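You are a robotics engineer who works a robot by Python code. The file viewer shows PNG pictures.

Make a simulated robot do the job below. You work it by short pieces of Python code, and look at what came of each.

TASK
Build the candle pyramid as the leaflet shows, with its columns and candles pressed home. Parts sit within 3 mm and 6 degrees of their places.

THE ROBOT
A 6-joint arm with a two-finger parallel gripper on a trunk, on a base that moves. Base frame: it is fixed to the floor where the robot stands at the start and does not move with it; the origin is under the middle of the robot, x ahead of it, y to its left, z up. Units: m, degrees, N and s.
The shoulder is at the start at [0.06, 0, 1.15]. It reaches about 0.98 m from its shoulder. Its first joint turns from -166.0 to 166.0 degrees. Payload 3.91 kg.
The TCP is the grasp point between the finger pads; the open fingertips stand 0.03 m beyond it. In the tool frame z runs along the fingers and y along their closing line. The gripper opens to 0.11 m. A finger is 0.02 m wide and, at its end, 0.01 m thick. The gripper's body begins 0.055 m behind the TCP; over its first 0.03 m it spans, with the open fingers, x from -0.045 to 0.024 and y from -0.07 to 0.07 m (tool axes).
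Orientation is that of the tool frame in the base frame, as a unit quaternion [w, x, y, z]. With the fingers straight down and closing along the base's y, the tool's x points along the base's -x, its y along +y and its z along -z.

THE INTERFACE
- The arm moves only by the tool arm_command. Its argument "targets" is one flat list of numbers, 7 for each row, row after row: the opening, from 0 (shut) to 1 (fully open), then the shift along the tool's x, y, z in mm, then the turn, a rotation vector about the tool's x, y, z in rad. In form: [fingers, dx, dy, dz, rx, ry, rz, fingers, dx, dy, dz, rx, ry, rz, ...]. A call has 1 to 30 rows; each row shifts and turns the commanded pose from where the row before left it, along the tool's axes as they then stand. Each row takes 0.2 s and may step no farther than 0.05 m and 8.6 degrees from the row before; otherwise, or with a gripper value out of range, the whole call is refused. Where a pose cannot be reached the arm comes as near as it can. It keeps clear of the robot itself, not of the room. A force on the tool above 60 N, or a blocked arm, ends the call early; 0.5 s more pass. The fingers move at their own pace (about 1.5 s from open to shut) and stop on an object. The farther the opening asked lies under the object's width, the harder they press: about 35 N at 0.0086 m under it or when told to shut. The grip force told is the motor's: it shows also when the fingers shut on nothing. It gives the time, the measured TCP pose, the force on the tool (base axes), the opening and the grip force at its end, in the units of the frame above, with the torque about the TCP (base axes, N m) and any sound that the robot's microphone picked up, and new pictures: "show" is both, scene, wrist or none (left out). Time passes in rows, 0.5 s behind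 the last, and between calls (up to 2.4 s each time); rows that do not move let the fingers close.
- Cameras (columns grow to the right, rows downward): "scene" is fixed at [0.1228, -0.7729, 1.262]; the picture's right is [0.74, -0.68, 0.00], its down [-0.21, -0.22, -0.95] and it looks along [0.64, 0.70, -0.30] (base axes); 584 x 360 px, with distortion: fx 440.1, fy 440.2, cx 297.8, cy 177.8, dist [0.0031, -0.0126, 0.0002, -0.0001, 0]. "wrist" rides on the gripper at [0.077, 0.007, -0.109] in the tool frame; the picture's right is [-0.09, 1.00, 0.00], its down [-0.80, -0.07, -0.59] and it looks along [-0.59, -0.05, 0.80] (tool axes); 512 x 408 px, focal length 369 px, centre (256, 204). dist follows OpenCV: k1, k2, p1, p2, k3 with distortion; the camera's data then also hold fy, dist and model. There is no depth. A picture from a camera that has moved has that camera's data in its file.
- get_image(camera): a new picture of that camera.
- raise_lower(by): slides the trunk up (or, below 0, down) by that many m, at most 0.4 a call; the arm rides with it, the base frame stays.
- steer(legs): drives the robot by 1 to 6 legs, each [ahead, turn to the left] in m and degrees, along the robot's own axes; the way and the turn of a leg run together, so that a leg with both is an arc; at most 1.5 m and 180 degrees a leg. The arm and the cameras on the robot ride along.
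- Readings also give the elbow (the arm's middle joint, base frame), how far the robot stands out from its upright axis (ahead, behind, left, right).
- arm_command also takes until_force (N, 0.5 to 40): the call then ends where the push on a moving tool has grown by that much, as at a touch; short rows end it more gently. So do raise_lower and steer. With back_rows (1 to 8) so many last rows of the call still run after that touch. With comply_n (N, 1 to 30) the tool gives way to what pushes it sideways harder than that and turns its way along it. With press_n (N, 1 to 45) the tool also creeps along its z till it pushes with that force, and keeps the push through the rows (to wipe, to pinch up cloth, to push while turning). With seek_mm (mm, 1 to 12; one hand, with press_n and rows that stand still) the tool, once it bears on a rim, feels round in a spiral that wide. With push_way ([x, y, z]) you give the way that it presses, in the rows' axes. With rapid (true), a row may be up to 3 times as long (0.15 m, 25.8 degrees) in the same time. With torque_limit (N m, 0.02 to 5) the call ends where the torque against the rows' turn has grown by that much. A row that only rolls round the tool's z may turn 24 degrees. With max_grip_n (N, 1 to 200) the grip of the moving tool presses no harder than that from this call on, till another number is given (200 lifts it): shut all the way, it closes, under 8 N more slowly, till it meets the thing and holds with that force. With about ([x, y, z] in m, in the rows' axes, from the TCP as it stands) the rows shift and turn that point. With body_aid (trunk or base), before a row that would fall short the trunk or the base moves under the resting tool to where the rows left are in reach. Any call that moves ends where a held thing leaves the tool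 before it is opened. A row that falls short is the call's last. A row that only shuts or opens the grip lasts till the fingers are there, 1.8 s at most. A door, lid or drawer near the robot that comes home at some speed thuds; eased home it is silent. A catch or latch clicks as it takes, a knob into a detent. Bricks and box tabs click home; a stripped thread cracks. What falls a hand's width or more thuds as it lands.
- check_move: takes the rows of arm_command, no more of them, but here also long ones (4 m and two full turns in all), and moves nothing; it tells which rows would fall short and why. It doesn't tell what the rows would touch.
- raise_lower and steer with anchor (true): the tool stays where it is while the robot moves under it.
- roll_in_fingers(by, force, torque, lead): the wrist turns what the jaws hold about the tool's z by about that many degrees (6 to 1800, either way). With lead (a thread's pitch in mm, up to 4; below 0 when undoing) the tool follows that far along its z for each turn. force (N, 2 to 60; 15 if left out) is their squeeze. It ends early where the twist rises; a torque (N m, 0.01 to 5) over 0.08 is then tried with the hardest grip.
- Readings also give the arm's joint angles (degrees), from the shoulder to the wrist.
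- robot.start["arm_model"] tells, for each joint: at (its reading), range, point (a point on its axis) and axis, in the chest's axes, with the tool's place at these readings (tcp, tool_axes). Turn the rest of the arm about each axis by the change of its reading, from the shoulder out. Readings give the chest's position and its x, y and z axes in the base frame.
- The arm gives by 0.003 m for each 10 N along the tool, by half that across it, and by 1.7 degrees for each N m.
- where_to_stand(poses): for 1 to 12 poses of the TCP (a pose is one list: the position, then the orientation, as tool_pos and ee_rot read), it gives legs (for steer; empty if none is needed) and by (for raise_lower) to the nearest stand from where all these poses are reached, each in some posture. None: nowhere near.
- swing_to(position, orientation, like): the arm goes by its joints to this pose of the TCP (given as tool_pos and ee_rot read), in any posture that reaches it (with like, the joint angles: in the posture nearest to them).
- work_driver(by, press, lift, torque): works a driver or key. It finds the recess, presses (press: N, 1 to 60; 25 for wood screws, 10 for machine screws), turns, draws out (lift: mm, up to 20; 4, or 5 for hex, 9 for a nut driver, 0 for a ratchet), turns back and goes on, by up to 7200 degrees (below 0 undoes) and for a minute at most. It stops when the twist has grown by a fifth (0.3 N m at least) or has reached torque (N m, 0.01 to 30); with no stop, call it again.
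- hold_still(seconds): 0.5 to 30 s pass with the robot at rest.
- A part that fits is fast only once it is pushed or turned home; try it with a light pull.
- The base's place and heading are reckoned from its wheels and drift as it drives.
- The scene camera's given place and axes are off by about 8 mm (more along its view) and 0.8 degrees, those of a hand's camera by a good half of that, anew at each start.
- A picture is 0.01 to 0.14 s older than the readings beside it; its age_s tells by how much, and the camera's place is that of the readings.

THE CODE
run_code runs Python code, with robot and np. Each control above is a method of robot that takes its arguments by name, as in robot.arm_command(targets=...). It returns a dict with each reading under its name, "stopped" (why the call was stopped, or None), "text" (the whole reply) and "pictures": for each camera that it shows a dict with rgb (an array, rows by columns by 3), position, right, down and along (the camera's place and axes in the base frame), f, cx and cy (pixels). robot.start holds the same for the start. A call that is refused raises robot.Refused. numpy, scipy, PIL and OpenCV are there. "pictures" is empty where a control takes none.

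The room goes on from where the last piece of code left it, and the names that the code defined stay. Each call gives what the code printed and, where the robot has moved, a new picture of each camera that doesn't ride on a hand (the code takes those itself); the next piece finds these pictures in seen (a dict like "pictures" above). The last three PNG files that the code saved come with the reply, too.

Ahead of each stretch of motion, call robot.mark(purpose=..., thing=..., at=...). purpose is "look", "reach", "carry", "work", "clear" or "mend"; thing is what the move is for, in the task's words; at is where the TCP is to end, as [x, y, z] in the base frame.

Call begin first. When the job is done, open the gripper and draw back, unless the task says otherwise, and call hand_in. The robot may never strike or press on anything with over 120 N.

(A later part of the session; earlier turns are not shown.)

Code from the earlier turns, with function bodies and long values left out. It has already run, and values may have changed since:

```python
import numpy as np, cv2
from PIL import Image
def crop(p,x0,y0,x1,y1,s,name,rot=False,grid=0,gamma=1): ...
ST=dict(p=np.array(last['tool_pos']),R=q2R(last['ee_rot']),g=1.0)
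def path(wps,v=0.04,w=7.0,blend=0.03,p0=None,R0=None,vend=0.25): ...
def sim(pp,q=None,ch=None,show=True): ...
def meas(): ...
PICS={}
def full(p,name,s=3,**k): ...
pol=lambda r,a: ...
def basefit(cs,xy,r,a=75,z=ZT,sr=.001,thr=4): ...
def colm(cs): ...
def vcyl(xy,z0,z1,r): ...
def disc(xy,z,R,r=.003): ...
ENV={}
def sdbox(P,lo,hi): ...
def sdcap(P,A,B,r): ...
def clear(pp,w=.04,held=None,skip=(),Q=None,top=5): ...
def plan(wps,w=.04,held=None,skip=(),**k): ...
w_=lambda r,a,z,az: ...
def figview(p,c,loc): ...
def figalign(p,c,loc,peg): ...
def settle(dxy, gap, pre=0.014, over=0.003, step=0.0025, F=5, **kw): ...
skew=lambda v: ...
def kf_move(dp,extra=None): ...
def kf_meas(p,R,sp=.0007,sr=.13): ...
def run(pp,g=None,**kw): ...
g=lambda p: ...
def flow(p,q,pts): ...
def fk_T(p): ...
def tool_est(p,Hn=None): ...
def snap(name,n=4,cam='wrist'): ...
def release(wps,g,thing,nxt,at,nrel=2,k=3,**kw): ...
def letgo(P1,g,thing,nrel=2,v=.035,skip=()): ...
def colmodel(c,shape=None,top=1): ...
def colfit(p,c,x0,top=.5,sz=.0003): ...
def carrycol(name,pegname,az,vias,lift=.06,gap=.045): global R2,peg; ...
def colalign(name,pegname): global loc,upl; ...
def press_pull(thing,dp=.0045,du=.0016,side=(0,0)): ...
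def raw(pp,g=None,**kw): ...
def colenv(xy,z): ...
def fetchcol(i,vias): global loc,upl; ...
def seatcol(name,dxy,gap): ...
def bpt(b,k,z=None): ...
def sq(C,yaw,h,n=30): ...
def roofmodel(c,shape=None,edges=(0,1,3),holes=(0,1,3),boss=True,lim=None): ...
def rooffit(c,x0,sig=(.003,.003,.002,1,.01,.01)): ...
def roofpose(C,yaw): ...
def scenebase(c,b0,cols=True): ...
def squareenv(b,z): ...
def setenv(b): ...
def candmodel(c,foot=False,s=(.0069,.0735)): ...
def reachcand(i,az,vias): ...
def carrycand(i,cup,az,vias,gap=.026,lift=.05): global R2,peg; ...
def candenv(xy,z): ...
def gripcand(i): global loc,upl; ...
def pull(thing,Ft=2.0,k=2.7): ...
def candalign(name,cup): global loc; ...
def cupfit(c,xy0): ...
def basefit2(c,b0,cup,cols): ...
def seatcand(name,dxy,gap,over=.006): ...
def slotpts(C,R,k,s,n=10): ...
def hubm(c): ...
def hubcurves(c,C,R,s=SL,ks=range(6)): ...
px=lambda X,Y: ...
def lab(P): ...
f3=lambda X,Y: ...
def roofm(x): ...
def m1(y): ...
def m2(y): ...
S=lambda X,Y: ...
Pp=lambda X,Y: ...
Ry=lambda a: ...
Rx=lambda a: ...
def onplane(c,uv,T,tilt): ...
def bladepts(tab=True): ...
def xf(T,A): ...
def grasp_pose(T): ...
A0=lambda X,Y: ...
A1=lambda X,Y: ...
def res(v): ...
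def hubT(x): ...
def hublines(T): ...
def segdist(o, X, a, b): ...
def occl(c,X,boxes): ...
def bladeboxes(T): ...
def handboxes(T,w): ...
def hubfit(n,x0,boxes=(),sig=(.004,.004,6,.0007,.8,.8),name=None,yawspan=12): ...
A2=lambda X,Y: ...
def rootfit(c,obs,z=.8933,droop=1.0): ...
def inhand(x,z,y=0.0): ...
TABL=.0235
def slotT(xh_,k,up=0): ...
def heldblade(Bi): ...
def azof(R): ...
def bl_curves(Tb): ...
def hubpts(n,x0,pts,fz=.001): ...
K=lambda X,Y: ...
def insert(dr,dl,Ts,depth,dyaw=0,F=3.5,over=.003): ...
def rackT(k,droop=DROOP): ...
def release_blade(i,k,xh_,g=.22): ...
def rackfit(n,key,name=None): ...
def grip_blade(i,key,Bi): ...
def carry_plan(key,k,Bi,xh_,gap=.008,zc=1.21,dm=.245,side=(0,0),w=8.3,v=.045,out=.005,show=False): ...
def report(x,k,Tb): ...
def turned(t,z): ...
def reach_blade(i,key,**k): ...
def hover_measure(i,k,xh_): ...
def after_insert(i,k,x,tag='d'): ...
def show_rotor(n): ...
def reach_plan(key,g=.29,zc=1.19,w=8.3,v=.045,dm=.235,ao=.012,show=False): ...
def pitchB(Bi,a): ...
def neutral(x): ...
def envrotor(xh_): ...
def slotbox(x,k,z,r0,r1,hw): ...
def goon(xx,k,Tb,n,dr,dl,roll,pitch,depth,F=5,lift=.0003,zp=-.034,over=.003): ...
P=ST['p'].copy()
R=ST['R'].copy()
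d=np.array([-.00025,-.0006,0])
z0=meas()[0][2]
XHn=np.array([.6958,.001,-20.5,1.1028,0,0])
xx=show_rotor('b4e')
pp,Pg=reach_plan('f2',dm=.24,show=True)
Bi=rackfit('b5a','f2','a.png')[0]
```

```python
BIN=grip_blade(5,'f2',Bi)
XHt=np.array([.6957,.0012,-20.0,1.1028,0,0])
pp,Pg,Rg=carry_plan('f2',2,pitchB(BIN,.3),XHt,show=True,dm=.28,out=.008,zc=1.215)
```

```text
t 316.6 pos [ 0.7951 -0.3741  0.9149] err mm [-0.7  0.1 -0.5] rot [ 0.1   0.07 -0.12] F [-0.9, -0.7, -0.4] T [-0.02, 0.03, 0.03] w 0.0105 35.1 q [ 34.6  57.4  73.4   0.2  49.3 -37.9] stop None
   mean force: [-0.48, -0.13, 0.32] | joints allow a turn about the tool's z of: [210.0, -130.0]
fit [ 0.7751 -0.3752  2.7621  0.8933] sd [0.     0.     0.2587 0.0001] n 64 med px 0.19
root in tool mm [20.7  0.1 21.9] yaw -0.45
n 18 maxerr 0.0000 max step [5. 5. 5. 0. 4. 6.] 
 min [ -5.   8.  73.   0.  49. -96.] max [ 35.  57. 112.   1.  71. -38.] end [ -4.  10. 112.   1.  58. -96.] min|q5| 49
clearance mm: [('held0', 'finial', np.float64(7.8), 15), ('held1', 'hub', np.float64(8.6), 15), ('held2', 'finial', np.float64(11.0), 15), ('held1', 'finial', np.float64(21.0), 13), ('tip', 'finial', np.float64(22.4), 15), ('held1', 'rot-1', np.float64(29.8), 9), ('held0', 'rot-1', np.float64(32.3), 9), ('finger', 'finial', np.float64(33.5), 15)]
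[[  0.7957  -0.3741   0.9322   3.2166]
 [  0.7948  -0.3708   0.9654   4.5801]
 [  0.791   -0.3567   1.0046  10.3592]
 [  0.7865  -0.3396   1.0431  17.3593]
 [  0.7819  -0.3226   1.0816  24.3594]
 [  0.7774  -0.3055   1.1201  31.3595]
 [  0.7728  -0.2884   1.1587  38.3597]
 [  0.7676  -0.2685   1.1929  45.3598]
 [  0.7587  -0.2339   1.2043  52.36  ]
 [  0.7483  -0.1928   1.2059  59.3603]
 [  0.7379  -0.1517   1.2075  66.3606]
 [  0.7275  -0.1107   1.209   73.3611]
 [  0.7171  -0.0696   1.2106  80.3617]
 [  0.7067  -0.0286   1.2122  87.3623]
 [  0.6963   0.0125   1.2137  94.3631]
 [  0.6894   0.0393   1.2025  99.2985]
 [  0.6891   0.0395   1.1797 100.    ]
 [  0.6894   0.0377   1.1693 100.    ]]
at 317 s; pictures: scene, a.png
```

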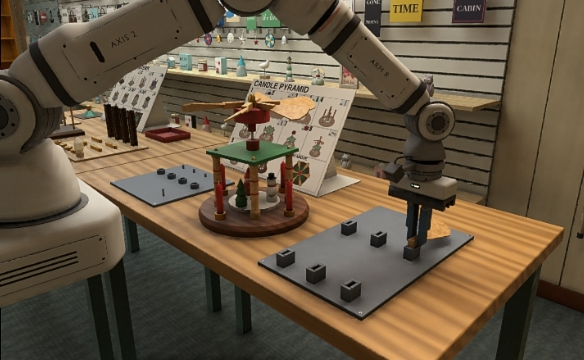

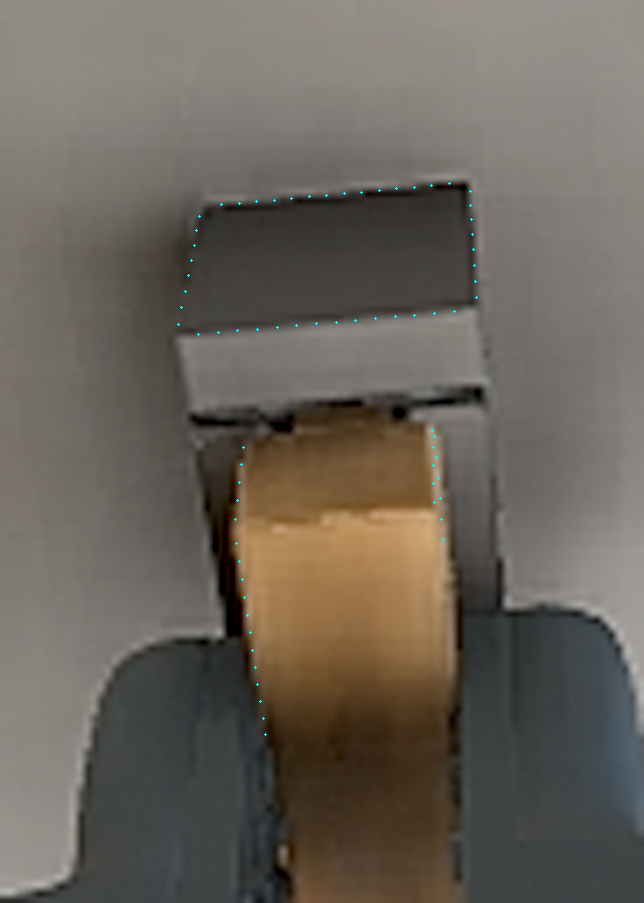

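```python
robot.mark(purpose='carry',thing='blade',at=(Pg-[0,0,TABL+.008]).tolist())
r=run(pp,0); del ENV['bl_f2']
x,Tb=hover_measure(5,2,np.array([.6957,.0010,-20.0,1.1028,.5,0]))
print(neutral(x)); _=report(neutral(x),2,Tb)
```

```text
t 320.7 pos [0.6882 0.0379 1.1676] err mm [-1.2  0.2 -1.7] rot [-0.09 -0.07 -0.02] F [0.0, -0.4, -0.5] T [-0.03, -0.06, 0.0] w 0.0105 34.3 q [ -4.5   9.9 112.1   0.8  58.  -95.7] stop None
   joints allow a turn about the tool's z of: [260.0, -70.0]
coarse [  0.6951   0.0017 -20.5329] hub [  0.6953   0.0017 -19.3181   1.1028   0.4635  -0.0267] score 0.71 62
root [ 0.4 -0.  30. ] tab tip [-0.1 -0.1 29.9] rot [ 0.04  0.79 -0.78]
[  0.6954   0.002  -19.3181   1.1028   0.       0.    ]
root [-0.3  0.1 30.1] tab tip [-0.5 -0.  30.1] rot [-0.07  0.34 -0.78]
at 321 s; pictures: scene, b.png, a.png
```

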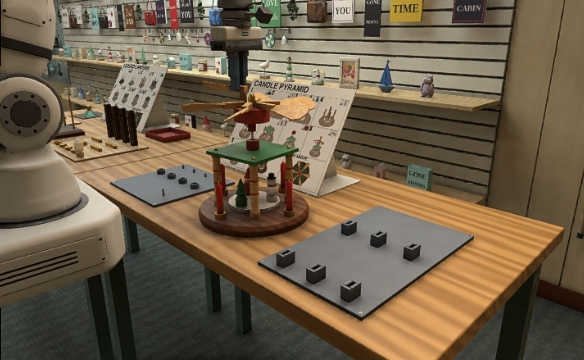

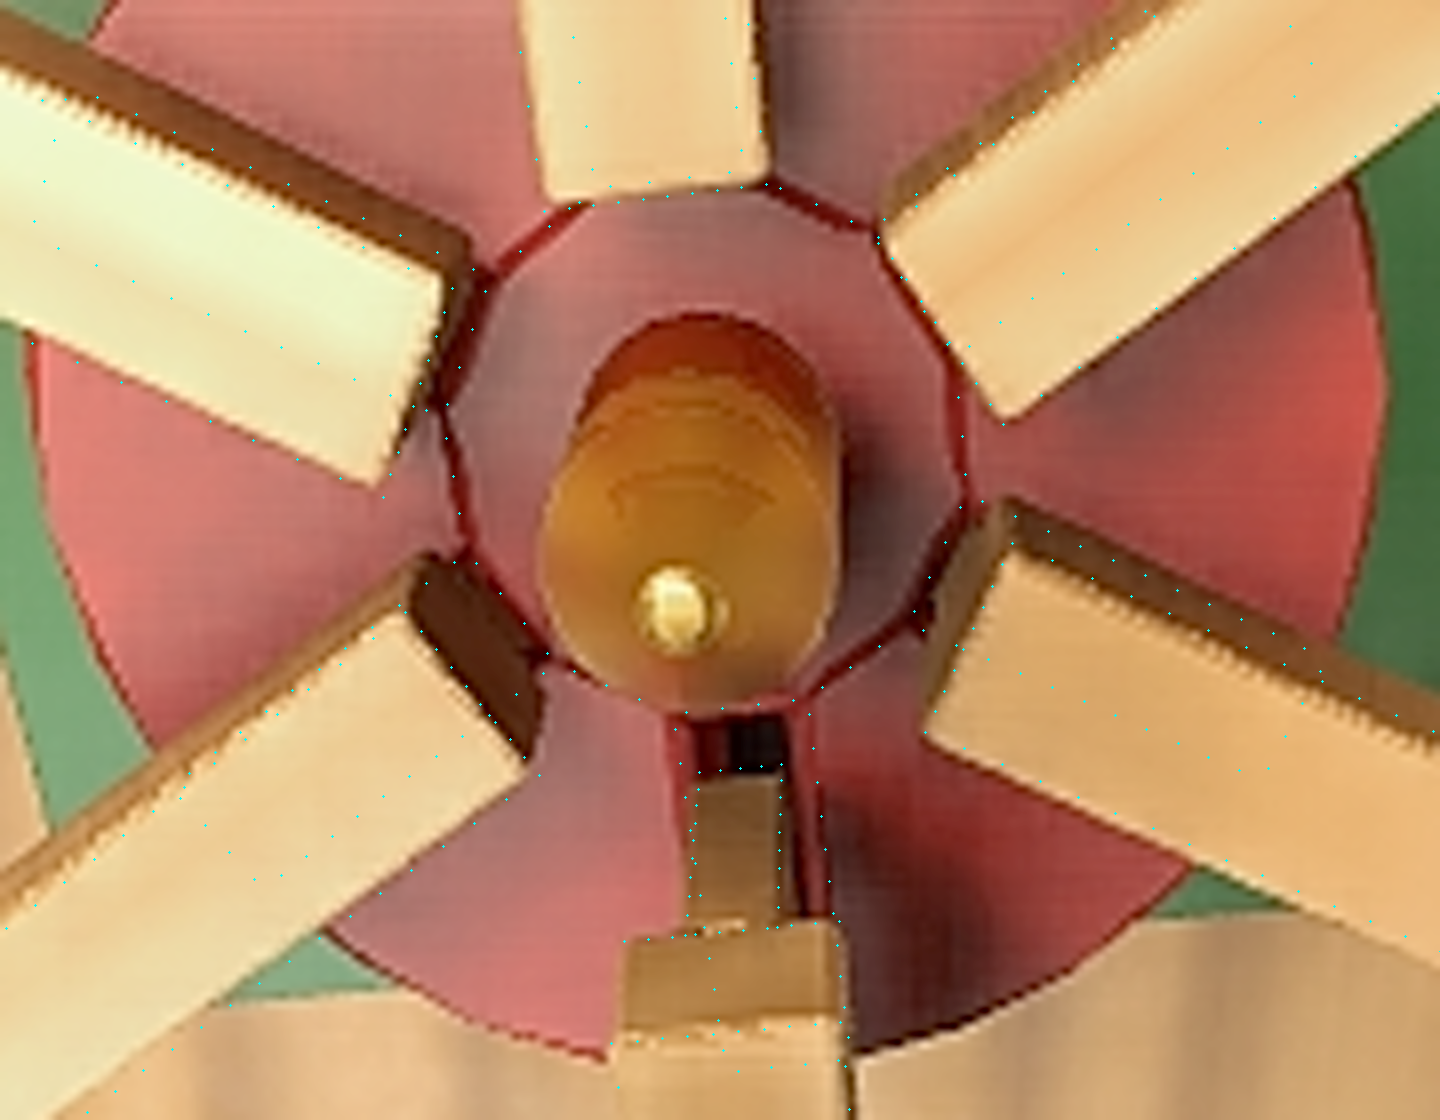

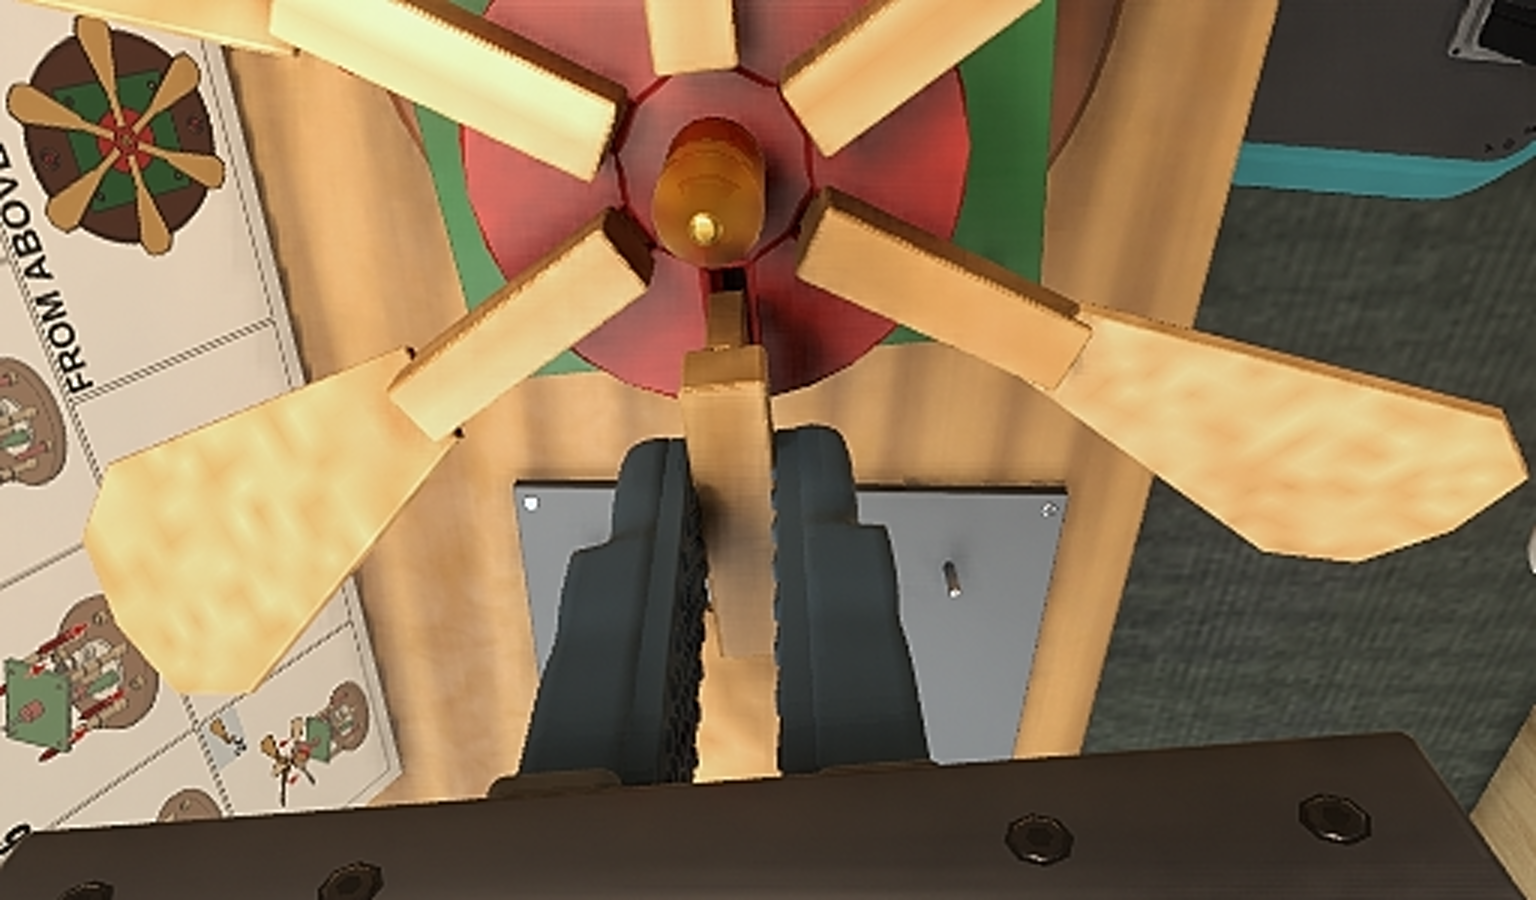

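```python
Ts=slotT([*x[:4],0,0],2)
r=insert(0.0001,-.0001,Ts,.0308,F=5)
xx,Tb=after_insert(5,2,x)
```

```text
t 323.2 pos [0.6884 0.0374 1.1364] err mm [-0.5 -0.7  2.1] rot [ 0.02 -0.1   0.02] F [-1.0, 1.8, 2.7] T [0.11, 0.08, 0.0] w 0.0105 34.8 q [ -4.5  12.2 114.6   1.   53.2 -95.9] stop None
   joints allow a turn about the tool's z of: [260.0, -70.0]
went 0.0312 of 0.0308
coarse [  0.6951   0.0015 -19.9475] hub [  0.6954   0.0015 -19.6521   1.1028   0.2365  -0.0747] score 0.55 41
root [ 0.2 -0.2 -1.1] tab tip [-0.2 -0.2 -1.1] rot [ 0.03  0.5  -0.47]
at 323 s; pictures: scene, a.png
```

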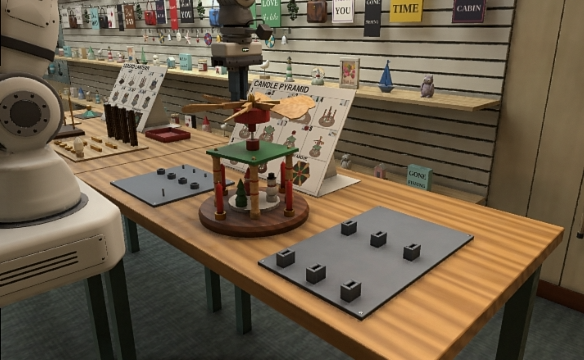

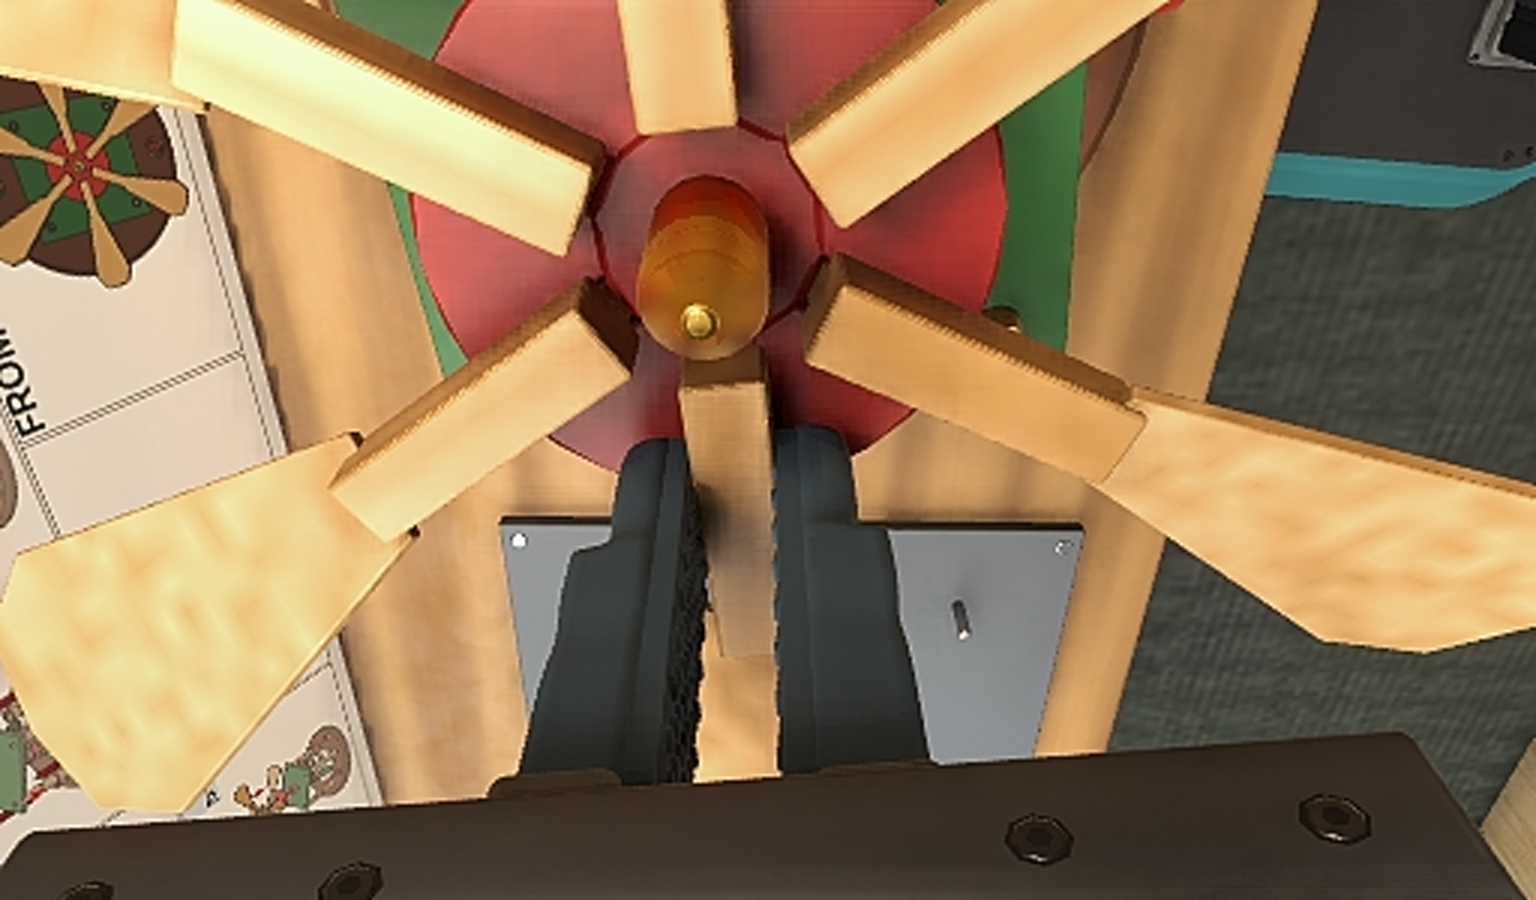

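```python
XHn=np.array([.6955,.0014,-19.8,1.1028,0,0]); PLACED=[-1,1,3,0,-2,2]
p=release_blade(5,2,XHn); xx=show_rotor('b5e'); XHn[2]=xx[2]; envrotor(XHn)
s=snap('s_b5e',10,'scene'); crop(s,175,70,330,245,7,'b.png',gamma=.8)
```

```text
t 325.0 pos [0.6893 0.0373 1.1751] err mm [ 0.3 -0.7 -0.3] rot [-0.02  0.07  0.05] F [0.6, -0.1, 0.6] T [0.0, -0.02, -0.02] w 0.0247 0.0 q [ -4.5   9.5 111.3   1.   59.2 -95.8] stop None
   joints allow a turn about the tool's z of: [260.0, -70.0]
coarse [  0.6947   0.0019 -20.1684] hub [  0.6952   0.0015 -20.7377   1.1028  -0.0352  -0.1461] score 0.77 50
at 325 s; pictures: scene, a.png, b.png
```

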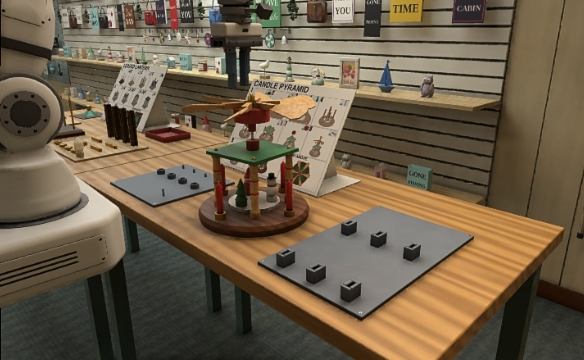

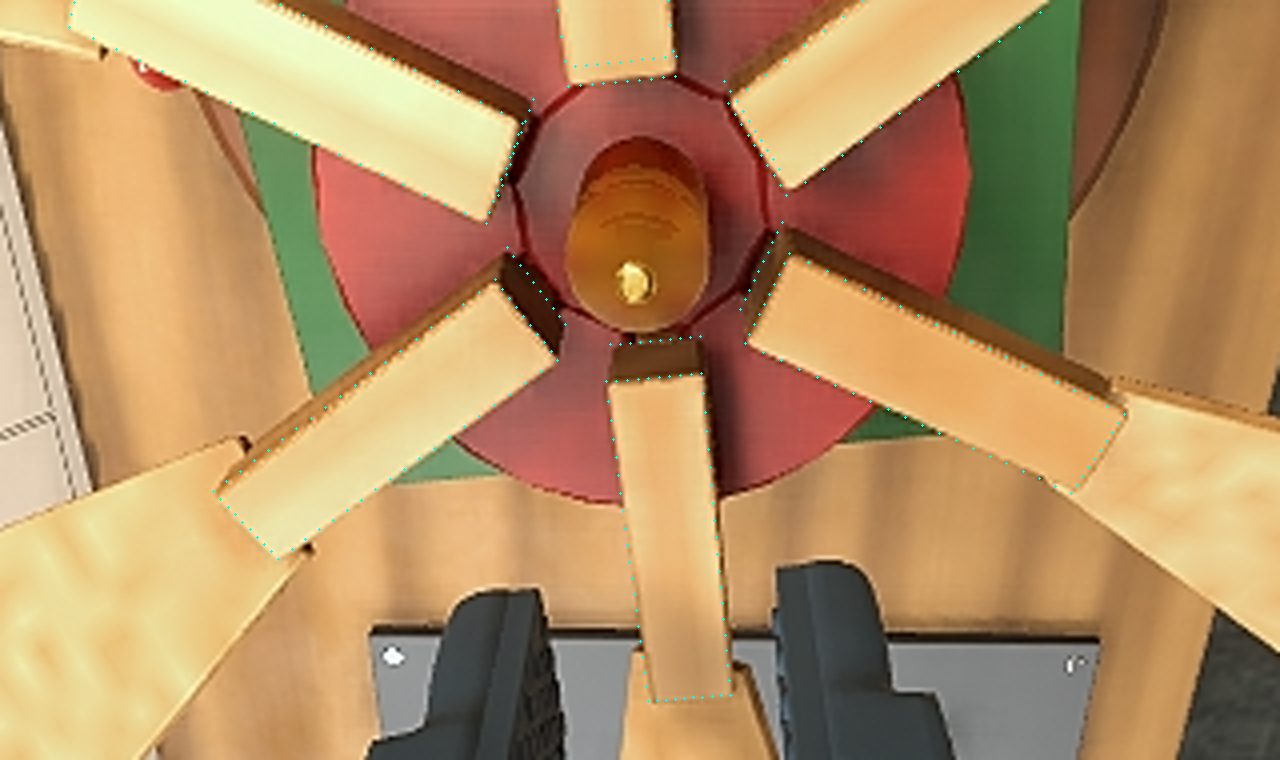

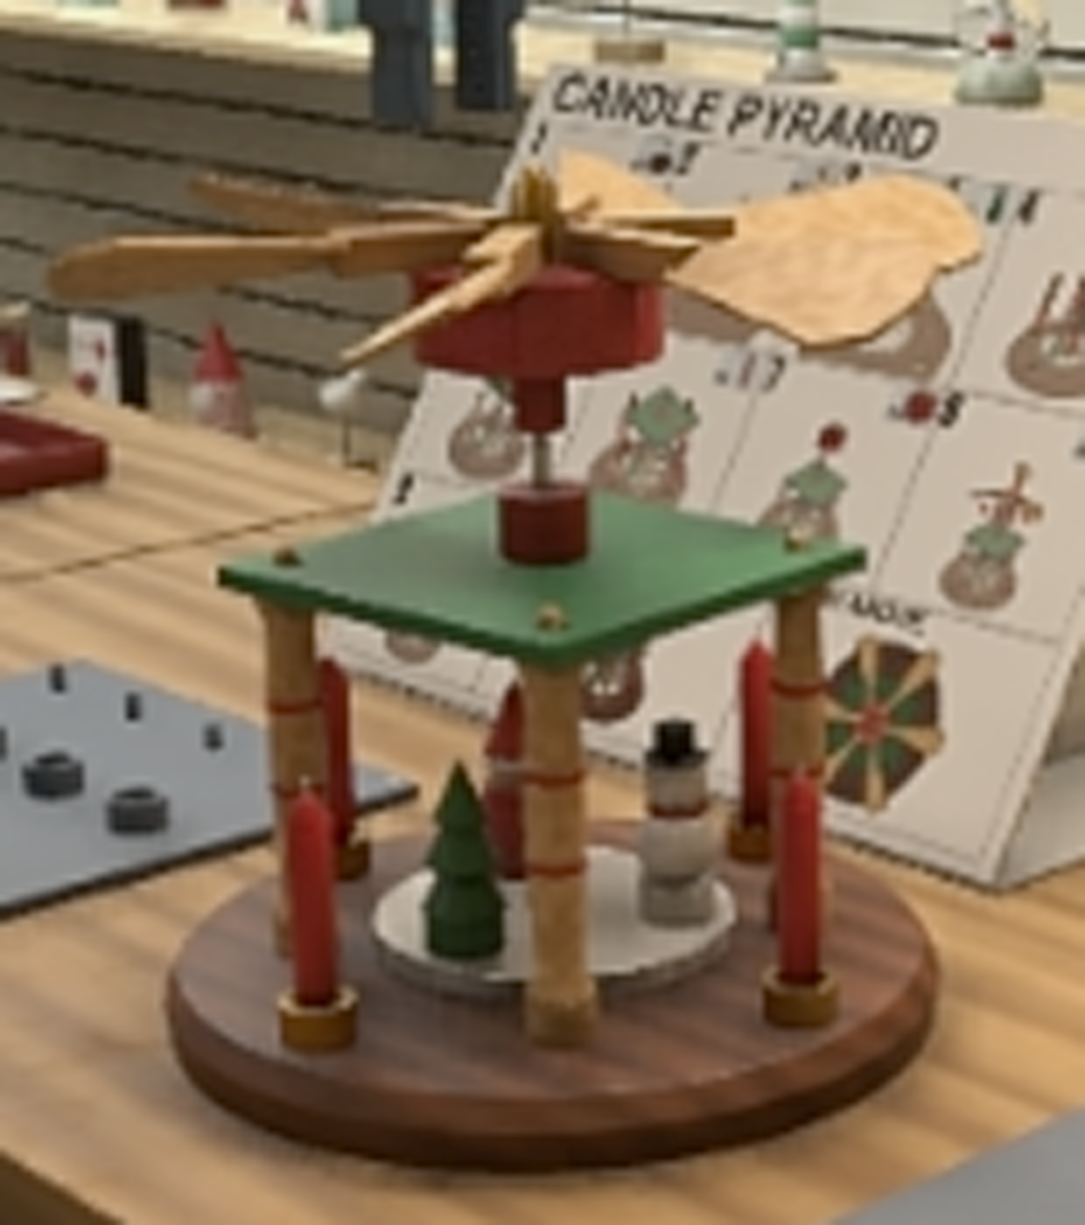

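```python
P0=ST['p'].copy(); R0=ST['R'].copy(); P1=np.array([.53,.03,1.29])
pp=path([(P0+[-.02,0,.06],R0),(P1,R0)],v=.04,blend=.03); Q=sim(pp); clear(pp,.11,None,(),Q)
robot.mark(purpose='clear',thing='candle pyramid',at=P1.tolist())
r=run(pp,[.22]+[1.0]*(len(pp)-1))
s=snap('s_end',12,'scene'); crop(s,175,70,330,245,7,'a.png',gamma=.8)
p=snap('w_end'); full(p,'b.png')
d=np.abs(PICS['s_end']['rgb'].astype(float)-PICS['s_h3']['rgb'].astype(float)).mean(2); print('change below the rotor since the hub went on',d[140:240,195:312].mean(),d[140:240,195:312].max())
d=np.abs(PICS['s_end']['rgb'].astype(float)-PICS['s_b5e']['rgb'].astype(float)).mean(2); print('rotor change since letting go',d[92:125,180:318].mean(),d[92:125,180:318].max())
```

```text
n 8 maxerr 0.0000 max step [0. 5. 3. 0. 4. 0.] 
 min [ -5. -18. 110.   1.  59. -96.] max [ -4.  10. 121.   1.  77. -95.] end [ -5. -18. 121.   1.  77. -95.] min|q5| 59
clearance mm: [('tip', 'rot3', np.float64(41.2), 0), ('finger', 'rot3', np.float64(58.3), 0), ('tip', 'finial', np.float64(77.9), 2), ('finger', 'finial', np.float64(88.6), 2), ('body', 'finial', np.float64(110.4), 0)]
t 327.0 pos [0.5285 0.0295 1.2913] err mm [-1.5 -0.5  1.3] rot [ 0.06 -0.17 -0.11] F [0.1, -0.1, -0.1] T [0.02, -0.02, -0.02] w 0.1098 0.0 q [ -5.2 -18.3 121.2   0.8  76.9 -94.7] stop None
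   joints allow a turn about the tool's z of: [260.0, -70.0]
change below the rotor since the hub went on 2.7519088319088314 77.33333333333333
rotor change since letting go 3.636363636363637 45.0
at 327 s; pictures: scene, a.png, b.png
```

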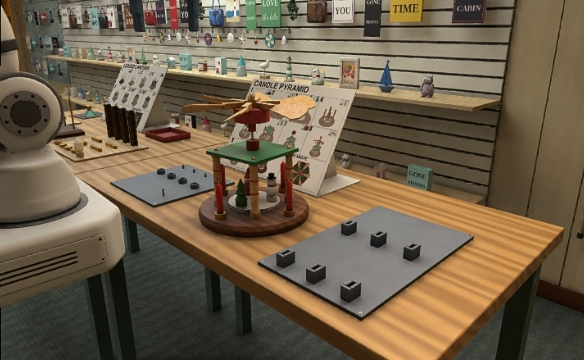

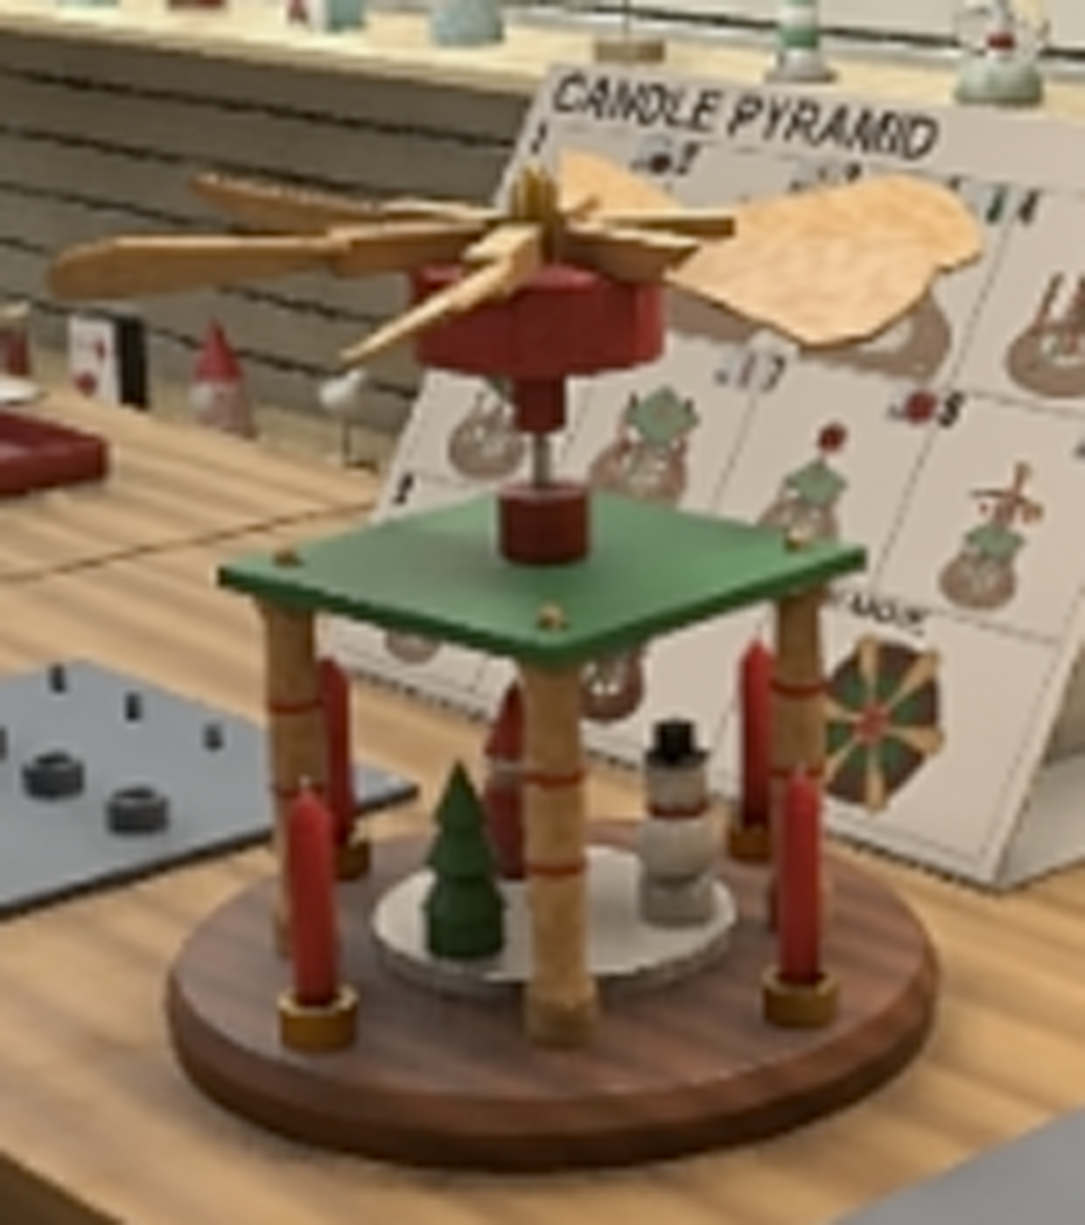

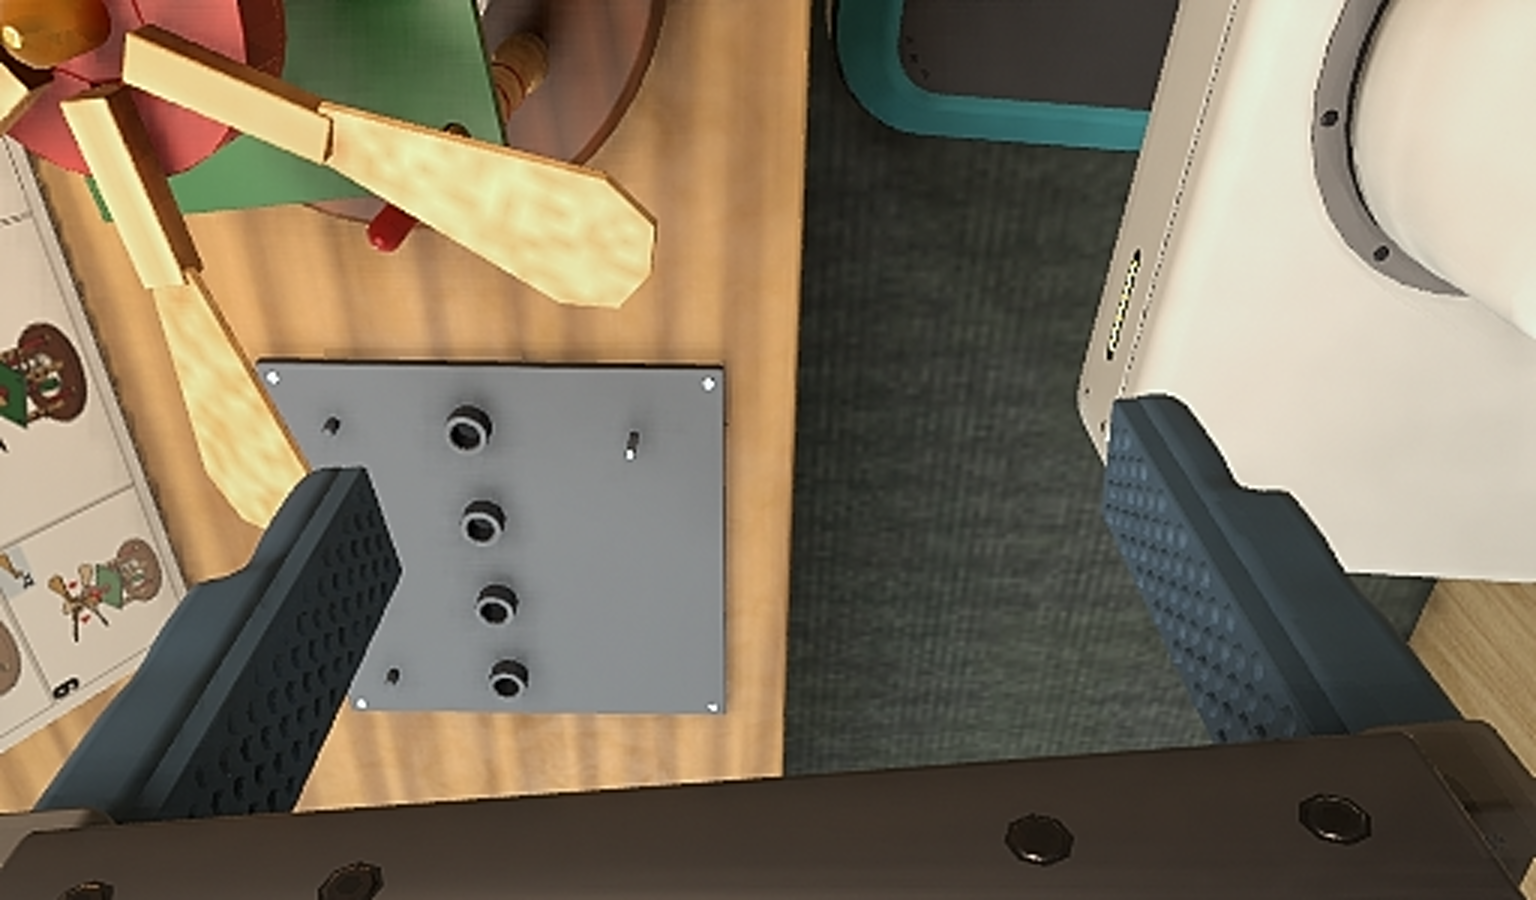

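```python
A=PICS['s_h3']['rgb']; Bb=PICS['s_end']['rgb']
d=np.clip(np.abs(Bb.astype(float)-A.astype(float)*Bb.mean()/A.mean())*5,0,255).astype(np.uint8)
Image.fromarray(np.hstack([crop(k,190,130,320,245,4,'t.png') for k in (A,Bb,d)])).save('a.png')
```

```text
at 327 s; pictures: t.png, a.png
```

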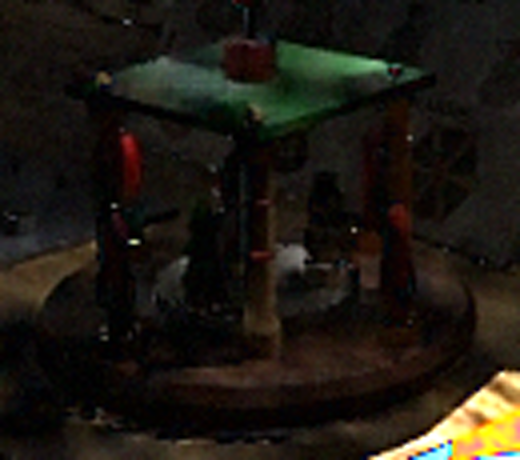

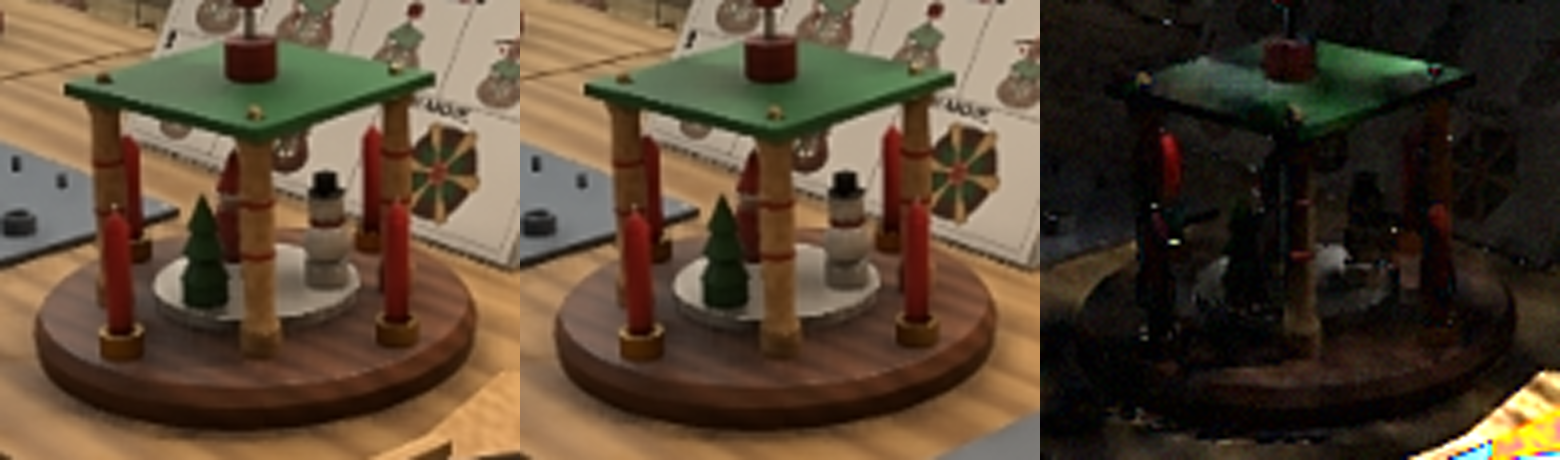

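Request:
hand_in()

```text
Handed in.
```

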